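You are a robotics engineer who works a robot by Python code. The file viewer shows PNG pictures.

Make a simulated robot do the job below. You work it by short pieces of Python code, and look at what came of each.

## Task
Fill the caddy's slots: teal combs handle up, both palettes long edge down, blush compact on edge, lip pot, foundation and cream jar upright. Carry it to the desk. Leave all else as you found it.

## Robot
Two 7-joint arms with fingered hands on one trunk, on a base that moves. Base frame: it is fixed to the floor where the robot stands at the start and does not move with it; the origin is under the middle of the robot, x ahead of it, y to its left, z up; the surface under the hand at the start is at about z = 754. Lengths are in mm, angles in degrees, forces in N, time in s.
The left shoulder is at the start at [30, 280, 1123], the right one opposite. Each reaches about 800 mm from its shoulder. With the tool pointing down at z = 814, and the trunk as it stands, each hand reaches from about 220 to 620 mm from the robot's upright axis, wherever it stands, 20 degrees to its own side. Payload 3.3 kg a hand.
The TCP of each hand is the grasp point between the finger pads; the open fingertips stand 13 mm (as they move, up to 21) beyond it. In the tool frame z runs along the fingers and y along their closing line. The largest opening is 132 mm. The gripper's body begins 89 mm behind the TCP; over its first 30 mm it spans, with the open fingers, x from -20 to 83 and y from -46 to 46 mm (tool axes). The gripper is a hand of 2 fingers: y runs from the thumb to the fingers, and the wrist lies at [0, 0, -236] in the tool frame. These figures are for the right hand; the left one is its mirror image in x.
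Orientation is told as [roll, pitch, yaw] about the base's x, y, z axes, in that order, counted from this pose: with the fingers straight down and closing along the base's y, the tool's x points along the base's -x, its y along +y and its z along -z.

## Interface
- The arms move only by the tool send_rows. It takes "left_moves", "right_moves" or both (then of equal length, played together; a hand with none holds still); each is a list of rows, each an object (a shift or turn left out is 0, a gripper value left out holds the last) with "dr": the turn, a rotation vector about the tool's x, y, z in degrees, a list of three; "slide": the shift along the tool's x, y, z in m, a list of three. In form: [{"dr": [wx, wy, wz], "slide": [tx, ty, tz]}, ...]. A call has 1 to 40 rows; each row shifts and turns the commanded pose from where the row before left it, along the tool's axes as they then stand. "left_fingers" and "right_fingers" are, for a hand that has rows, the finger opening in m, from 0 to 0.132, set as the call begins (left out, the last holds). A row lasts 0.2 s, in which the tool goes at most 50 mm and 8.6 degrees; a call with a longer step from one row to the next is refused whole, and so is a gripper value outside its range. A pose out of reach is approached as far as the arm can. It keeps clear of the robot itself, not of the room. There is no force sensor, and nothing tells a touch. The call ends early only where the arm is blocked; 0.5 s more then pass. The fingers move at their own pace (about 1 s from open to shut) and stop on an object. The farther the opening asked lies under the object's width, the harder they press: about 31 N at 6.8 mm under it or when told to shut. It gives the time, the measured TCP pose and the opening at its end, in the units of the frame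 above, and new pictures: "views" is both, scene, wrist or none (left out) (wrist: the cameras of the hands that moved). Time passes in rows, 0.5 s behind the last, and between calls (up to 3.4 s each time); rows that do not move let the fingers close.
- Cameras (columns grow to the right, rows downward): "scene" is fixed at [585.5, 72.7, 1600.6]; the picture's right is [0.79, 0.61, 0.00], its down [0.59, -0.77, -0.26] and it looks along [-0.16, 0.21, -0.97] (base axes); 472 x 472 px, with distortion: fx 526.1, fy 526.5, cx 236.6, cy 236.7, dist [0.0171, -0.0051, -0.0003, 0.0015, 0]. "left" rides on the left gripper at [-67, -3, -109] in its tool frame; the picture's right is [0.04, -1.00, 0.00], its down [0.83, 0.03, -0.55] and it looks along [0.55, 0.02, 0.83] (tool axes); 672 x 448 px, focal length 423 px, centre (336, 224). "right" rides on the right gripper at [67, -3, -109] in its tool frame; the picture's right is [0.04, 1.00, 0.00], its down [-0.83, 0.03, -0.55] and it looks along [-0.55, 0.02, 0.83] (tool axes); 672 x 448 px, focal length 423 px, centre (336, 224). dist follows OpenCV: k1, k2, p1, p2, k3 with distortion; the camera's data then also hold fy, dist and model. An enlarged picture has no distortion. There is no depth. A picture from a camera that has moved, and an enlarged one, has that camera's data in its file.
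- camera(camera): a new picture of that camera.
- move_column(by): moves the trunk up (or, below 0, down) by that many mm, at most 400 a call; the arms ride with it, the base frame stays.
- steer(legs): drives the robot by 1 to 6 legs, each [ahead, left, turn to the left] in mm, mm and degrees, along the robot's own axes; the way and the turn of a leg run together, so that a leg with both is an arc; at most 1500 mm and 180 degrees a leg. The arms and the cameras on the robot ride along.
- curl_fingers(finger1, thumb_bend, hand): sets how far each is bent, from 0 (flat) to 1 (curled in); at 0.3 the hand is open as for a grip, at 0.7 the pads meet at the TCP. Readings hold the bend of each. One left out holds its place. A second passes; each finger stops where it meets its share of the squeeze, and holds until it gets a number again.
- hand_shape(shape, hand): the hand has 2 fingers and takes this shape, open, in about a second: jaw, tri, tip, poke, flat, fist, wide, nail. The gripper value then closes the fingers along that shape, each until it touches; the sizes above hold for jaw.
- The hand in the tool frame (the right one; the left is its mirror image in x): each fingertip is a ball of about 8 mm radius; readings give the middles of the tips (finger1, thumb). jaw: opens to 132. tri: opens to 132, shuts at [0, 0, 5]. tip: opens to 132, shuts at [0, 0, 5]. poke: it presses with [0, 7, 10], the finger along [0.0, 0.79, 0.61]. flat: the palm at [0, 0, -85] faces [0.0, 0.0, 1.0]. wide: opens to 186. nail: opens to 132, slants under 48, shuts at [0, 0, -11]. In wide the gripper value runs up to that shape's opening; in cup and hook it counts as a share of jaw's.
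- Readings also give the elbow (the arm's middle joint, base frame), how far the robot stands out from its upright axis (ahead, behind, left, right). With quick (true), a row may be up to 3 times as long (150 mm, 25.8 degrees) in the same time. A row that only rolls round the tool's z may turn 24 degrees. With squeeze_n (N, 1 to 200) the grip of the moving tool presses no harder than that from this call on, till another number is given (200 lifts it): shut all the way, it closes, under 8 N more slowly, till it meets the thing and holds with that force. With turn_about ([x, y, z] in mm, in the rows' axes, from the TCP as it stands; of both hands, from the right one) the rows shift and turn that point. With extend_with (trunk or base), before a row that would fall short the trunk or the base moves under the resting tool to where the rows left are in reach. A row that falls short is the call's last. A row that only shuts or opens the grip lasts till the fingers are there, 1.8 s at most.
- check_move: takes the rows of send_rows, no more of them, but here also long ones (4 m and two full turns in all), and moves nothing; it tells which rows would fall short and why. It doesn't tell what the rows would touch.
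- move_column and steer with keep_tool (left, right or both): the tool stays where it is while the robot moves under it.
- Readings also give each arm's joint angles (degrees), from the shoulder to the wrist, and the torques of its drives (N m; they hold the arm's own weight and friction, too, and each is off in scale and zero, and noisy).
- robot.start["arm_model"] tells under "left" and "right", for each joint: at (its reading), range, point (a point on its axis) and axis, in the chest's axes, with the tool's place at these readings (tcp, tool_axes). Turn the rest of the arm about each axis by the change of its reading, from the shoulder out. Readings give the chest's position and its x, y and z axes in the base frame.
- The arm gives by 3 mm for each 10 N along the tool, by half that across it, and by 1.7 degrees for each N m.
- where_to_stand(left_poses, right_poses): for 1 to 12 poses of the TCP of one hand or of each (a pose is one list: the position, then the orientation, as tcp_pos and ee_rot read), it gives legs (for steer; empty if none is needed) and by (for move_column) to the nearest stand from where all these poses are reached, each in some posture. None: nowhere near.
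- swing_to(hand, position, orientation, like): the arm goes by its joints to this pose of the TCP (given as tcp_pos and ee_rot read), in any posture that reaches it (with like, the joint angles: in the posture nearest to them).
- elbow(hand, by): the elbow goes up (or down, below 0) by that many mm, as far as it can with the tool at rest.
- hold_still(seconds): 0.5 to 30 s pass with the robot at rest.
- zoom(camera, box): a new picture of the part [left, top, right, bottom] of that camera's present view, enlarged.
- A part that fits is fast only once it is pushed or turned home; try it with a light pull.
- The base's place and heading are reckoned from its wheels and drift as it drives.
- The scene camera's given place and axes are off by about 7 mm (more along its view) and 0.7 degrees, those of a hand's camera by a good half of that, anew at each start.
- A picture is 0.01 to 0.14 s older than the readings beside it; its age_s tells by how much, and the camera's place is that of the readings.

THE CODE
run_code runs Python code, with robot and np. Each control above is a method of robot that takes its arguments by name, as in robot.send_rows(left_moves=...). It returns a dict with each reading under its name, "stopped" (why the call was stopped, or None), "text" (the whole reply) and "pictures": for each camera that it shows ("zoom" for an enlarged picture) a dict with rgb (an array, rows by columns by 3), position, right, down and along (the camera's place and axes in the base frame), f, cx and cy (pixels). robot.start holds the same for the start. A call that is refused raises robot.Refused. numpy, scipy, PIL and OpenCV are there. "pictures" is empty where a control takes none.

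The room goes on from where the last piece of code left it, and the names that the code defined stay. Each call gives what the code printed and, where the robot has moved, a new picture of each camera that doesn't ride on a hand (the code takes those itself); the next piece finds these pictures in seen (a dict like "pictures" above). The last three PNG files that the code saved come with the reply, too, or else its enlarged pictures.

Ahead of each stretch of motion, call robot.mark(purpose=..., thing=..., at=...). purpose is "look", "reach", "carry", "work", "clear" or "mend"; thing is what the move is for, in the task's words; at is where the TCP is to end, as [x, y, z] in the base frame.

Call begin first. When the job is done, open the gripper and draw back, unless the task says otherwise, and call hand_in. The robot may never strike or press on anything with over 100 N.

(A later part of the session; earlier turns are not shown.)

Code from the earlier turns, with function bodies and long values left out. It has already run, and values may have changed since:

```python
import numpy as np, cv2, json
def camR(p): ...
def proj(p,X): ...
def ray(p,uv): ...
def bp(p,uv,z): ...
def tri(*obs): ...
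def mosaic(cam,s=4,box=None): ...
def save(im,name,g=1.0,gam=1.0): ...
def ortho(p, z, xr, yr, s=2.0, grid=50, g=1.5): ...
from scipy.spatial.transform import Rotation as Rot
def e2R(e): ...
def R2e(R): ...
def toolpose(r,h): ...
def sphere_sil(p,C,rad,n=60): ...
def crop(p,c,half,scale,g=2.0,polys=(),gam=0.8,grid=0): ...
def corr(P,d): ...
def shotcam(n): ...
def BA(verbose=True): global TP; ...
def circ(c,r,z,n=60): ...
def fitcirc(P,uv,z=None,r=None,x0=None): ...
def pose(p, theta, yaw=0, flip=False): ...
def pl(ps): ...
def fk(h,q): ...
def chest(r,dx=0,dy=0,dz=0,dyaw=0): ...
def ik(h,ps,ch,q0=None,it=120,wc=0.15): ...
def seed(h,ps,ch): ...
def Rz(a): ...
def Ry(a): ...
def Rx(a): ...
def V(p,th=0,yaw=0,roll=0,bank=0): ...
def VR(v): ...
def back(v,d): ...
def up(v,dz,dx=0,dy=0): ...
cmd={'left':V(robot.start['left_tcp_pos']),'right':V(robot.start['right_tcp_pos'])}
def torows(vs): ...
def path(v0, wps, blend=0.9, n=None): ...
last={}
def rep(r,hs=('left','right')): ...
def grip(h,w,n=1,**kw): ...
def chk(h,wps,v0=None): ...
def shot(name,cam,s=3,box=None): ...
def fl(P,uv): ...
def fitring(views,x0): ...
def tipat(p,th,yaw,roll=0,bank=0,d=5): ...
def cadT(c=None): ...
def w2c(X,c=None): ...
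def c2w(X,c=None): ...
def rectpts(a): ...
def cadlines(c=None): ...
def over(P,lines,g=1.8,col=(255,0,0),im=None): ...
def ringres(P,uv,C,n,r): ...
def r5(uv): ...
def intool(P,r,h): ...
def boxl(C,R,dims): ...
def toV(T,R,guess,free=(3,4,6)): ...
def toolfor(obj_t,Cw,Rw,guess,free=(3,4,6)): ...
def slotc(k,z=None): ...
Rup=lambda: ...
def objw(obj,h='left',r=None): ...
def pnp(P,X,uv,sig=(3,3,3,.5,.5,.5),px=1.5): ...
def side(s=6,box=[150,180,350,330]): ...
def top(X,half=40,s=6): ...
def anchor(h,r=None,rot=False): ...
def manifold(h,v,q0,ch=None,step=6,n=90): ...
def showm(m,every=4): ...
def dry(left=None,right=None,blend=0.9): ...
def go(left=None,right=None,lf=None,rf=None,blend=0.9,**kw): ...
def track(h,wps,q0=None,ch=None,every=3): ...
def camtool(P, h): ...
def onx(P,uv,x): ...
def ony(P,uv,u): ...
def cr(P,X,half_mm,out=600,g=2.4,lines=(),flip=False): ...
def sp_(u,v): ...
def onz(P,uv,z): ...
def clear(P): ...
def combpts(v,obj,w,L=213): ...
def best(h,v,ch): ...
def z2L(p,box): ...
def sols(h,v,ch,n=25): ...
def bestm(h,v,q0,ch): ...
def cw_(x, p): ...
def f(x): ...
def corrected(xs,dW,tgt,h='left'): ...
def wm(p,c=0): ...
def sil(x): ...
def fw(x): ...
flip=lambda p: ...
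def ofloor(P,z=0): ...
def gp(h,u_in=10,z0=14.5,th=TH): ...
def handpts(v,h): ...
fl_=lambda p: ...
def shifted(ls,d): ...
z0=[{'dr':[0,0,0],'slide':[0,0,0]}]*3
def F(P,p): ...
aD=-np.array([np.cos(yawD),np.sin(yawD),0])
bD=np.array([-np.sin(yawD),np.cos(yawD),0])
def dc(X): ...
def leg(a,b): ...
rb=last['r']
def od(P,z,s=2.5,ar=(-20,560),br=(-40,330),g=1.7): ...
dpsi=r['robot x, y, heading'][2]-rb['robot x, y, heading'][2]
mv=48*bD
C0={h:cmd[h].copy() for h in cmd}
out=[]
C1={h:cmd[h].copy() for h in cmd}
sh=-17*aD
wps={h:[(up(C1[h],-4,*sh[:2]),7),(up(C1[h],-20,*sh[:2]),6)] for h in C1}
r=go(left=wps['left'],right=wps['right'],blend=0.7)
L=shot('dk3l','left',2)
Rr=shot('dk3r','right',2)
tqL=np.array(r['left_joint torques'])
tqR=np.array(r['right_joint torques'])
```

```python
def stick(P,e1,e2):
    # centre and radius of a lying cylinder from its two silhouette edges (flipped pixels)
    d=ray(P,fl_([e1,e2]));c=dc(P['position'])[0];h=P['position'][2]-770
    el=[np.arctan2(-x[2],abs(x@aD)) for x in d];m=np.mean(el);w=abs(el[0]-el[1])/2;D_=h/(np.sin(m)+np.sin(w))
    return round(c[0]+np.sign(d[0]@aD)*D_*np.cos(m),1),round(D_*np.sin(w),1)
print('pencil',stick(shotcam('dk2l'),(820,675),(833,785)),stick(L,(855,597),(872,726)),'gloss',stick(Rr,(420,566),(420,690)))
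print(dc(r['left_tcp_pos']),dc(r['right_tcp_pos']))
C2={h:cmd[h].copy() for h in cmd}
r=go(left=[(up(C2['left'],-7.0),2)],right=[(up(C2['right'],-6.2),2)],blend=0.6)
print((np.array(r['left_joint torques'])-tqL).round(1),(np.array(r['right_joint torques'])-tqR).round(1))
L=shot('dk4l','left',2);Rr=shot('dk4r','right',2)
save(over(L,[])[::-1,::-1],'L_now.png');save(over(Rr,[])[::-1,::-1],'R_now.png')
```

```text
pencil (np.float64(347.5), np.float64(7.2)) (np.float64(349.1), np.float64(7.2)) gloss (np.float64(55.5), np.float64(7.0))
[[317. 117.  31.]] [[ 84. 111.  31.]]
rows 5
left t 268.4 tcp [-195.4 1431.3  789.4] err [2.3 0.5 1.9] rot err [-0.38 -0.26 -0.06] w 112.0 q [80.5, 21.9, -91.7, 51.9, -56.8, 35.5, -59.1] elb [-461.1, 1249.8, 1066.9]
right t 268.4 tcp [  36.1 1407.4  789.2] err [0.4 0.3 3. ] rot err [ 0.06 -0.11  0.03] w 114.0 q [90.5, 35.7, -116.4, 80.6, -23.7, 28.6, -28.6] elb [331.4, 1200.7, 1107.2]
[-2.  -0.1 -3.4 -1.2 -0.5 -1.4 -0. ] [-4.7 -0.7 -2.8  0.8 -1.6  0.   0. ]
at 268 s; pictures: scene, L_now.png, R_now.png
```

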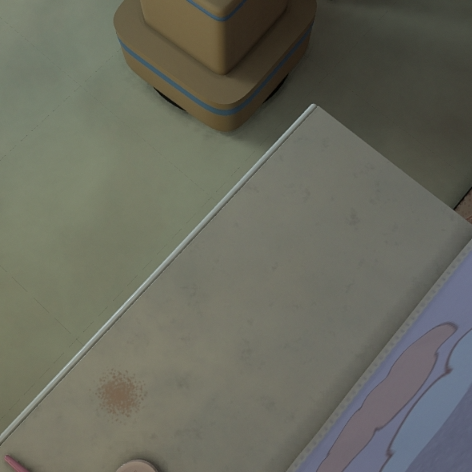

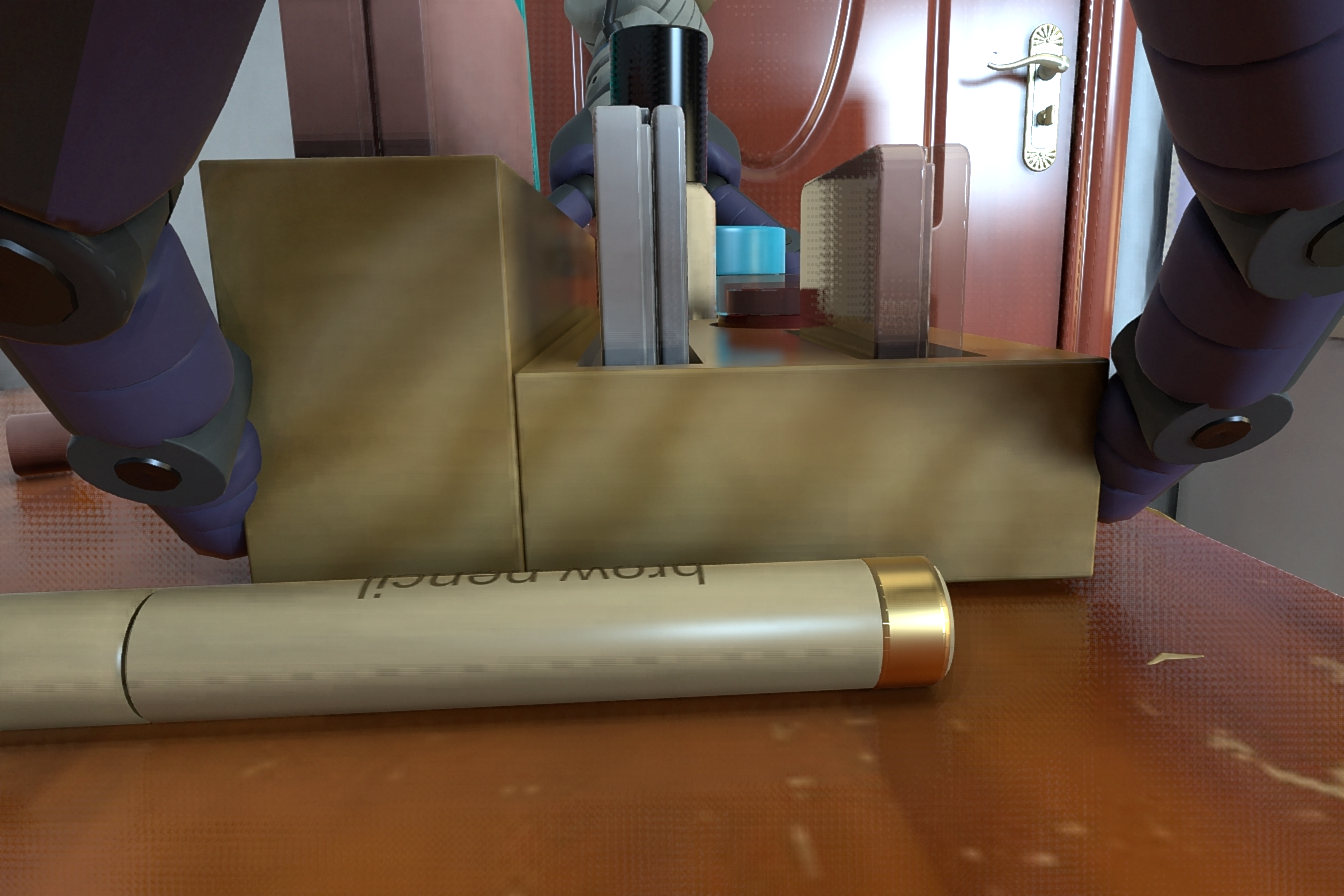

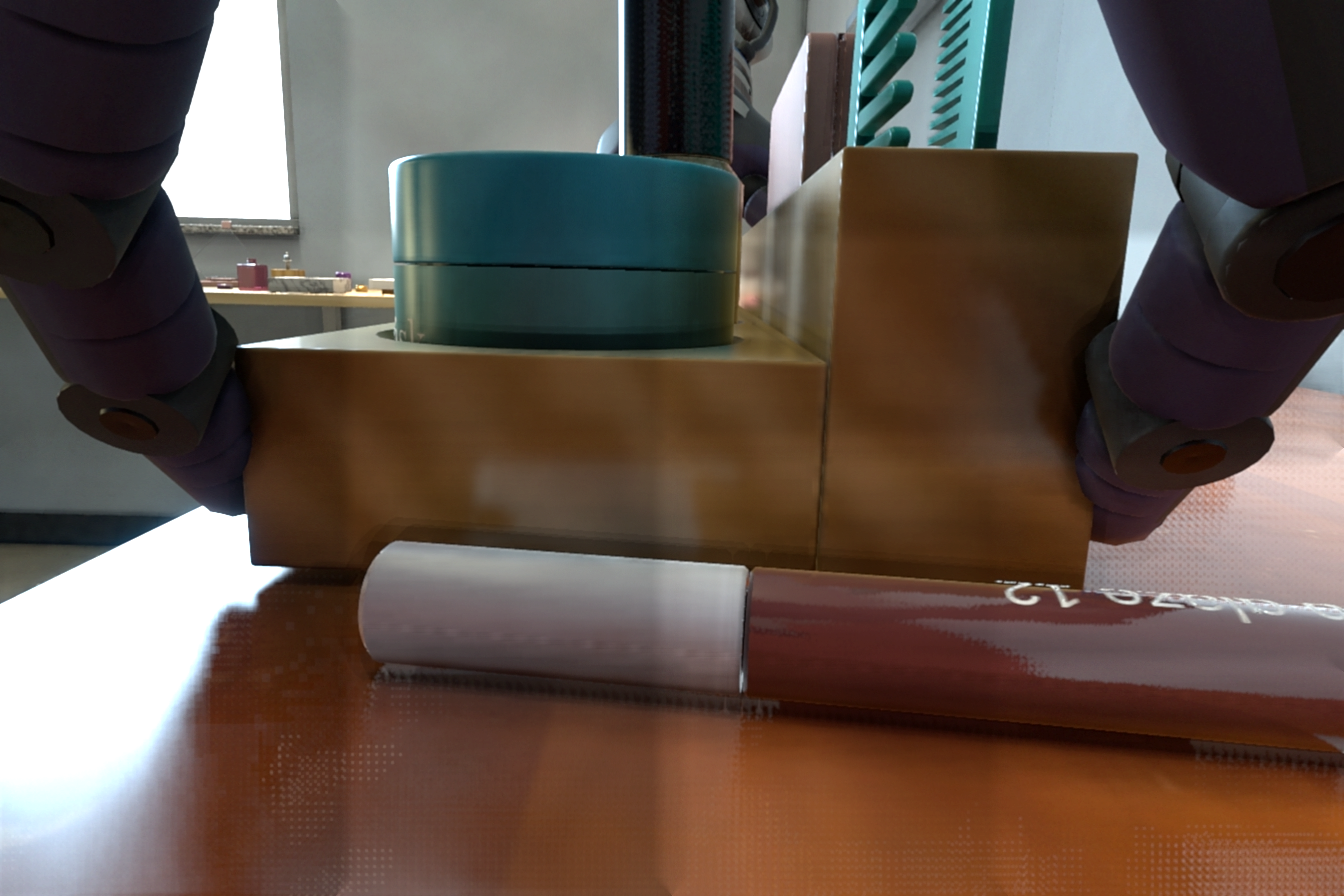

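```python
C3={h:cmd[h].copy() for h in cmd}
fin={}
for h in C3:
    b=back(up(C3[h],2),50);e=up(back(C3[h],85),55,*(-15*bD[:2]));e[3]=38;fin[h]=[(b,14),e]
print(dry(left=fin['left'],right=fin['right']))
robot.mark(purpose='clear',thing='caddy',at=list(fin['left'][-1][:3]))
r=robot.send_rows(left_moves=z0[:2],right_moves=z0[:2],left_fingers=0.132,right_fingers=0.132);last['r']=r;rep(r)
if min(r['left_gripper_width'],r['right_gripper_width'])>126:
    r=go(left=fin['left'],right=fin['right'])
L=shot('fin_l','left',2);Rr=shot('fin_r','right',2)
save(over(L,[])[::-1,::-1],'L_now.png');save(over(Rr,[])[::-1,::-1],'R_now.png')
```

```text
True
left t 269.6 tcp [-196.6 1432.1  786. ] err [ 1.1  1.3 -1.5] rot err [-0.35  0.04 -0.15] w 132.2 q [80.3, 21.8, -91.9, 51.7, -56.5, 35.3, -59.3] elb [-457.8, 1248.7, 1067.6]
right t 269.6 tcp [  36.2 1406.8  786.4] err [ 0.5 -0.3  0.2] rot err [ 0.07 -0.01  0.03] w 132.0 q [90.3, 35.6, -116.5, 80.4, -23.6, 28.4, -28.7] elb [329.7, 1202.2, 1105.6]
rows 8
left t 271.7 tcp [-256.8 1422.8  902.4] err [ 1.7 -0.  -0.2] rot err [-0.18 -0.18  0.08] w 132.2 q [95.4, 32.8, -89.3, 67.9, -70.7, 33.4, -52.5] elb [-512.2, 1242.1, 1145.2]
right t 271.7 tcp [  95.1 1383.2  902.3] err [ 0.8 -1.9  1. ] rot err [ 0.31 -0.04 -0.35] w 132.0 q [112.6, 45.3, -119.5, 94.9, -38.3, 32.1, -23.5] elb [365.8, 1162.3, 1196.4]
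at 272 s; pictures: scene, L_now.png, R_now.png
```

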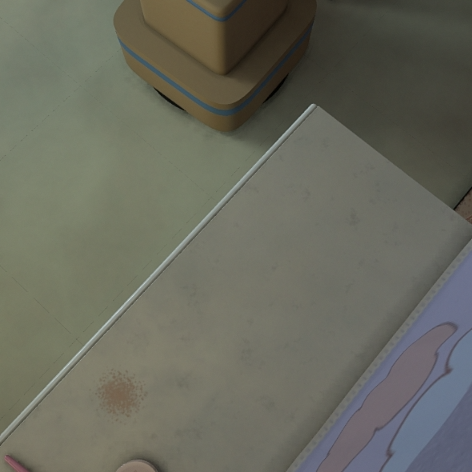

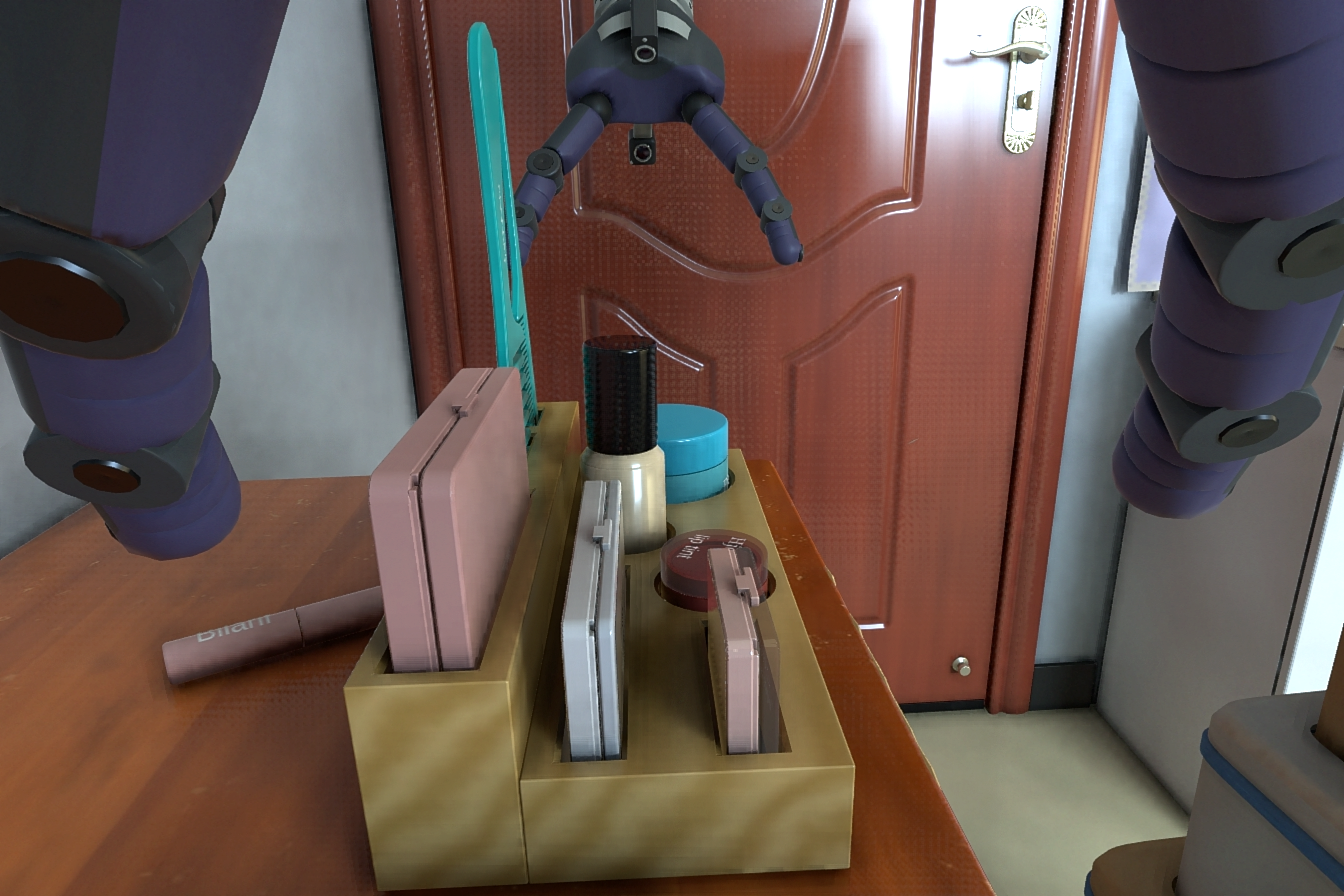

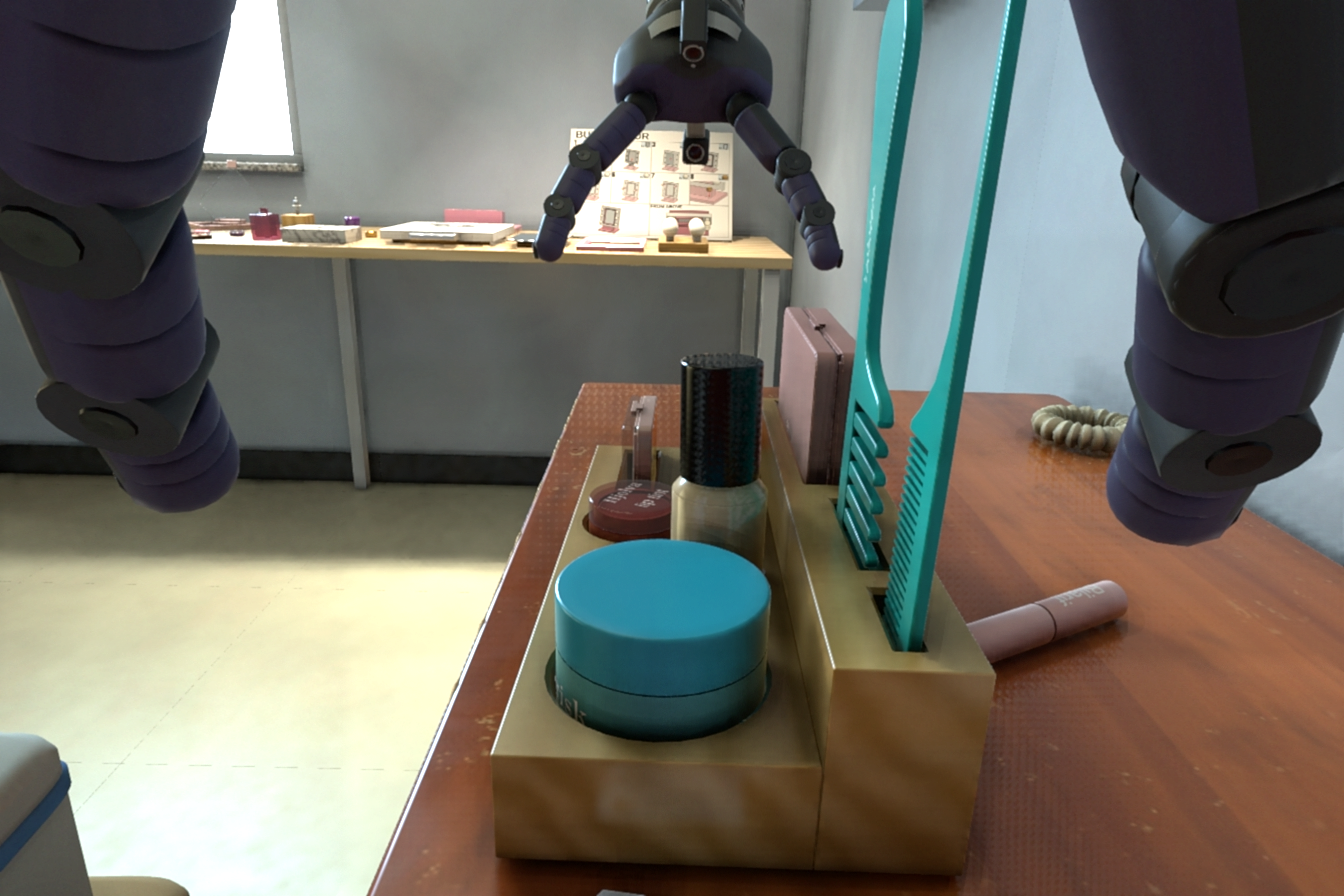

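```python
Lz=shot('fin_lz','left',5,[250,50,510,300]);save(over(Lz,[])[::-1,::-1],'L_z.png')
print(dc(onz(Rr,fl_([[497,857],[963,872]]),771.3)),dc(onz(L,fl_([[379,890],[849,866]]),771.3)),'edge',dc(onz(Rr,fl_([[372,890],[540,480]]),770)),dc(onz(L,fl_([[990,885],[800,520]]),770)))
```

```text
[[ 81.  51.   8.]
 [ 78. 171.   8.]] [[322. 180.   8.]
 [325.  60.   8.]] edge [[ 71.  22.   7.]
 [353.  25.   7.]] [[333.  27.   7.]
 [102.  25.   7.]]
at 272 s; pictures: L_z.png
```

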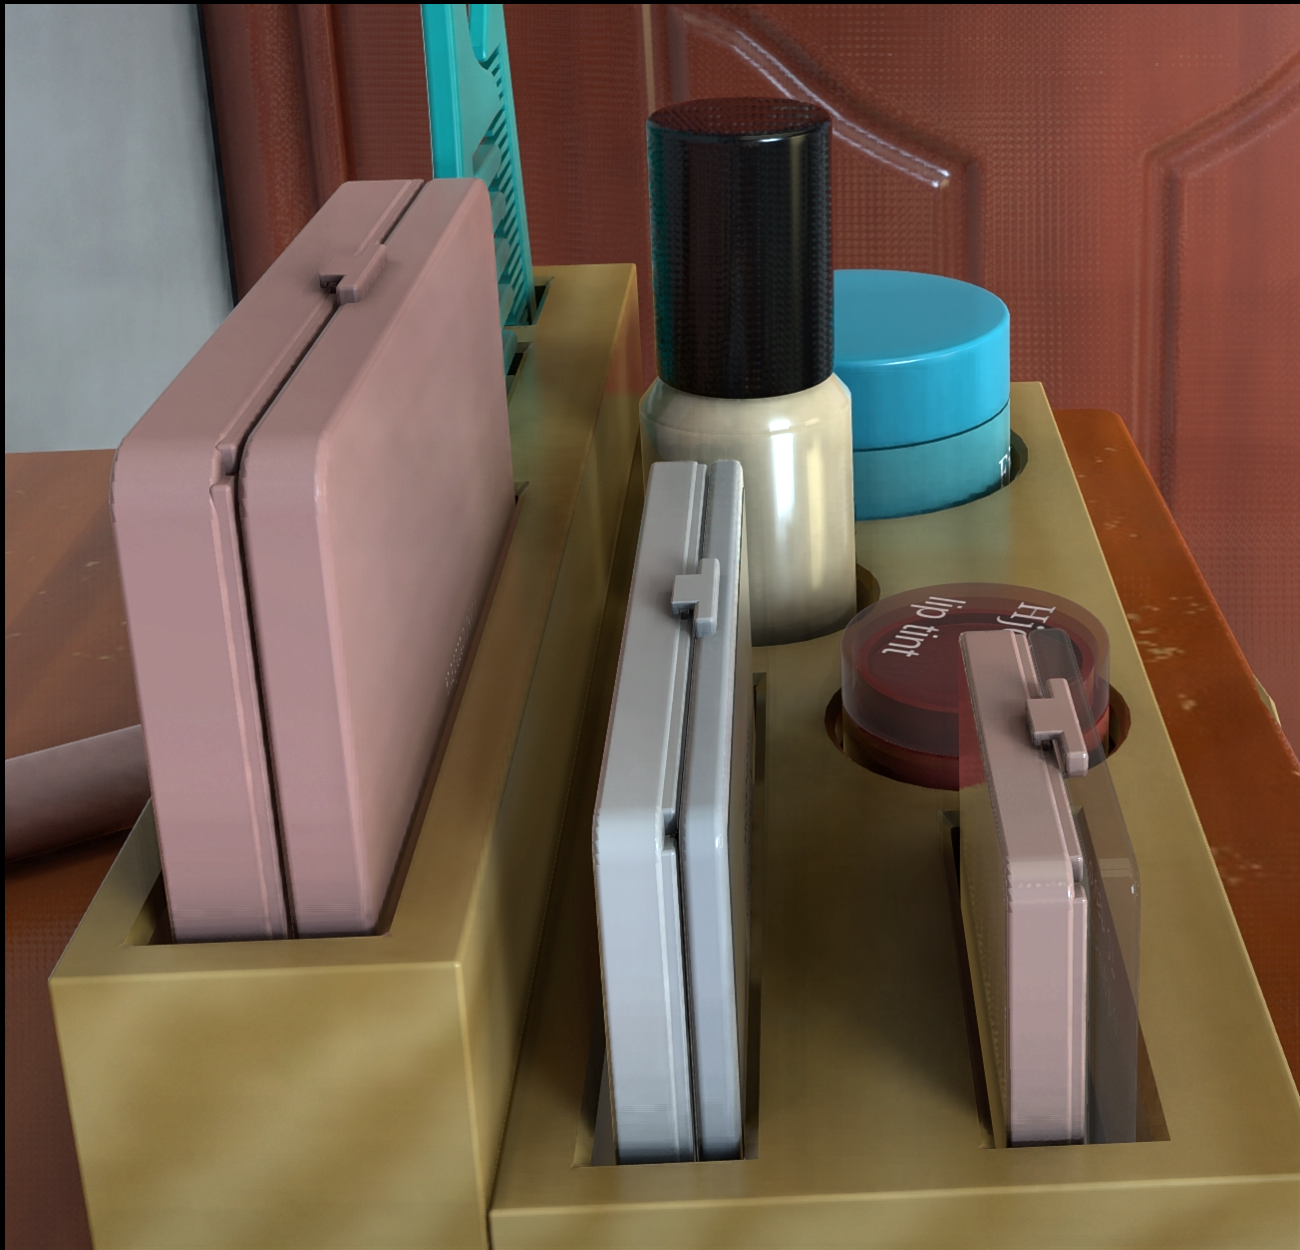

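Request:
hand_in()

```text
Handed in.
```

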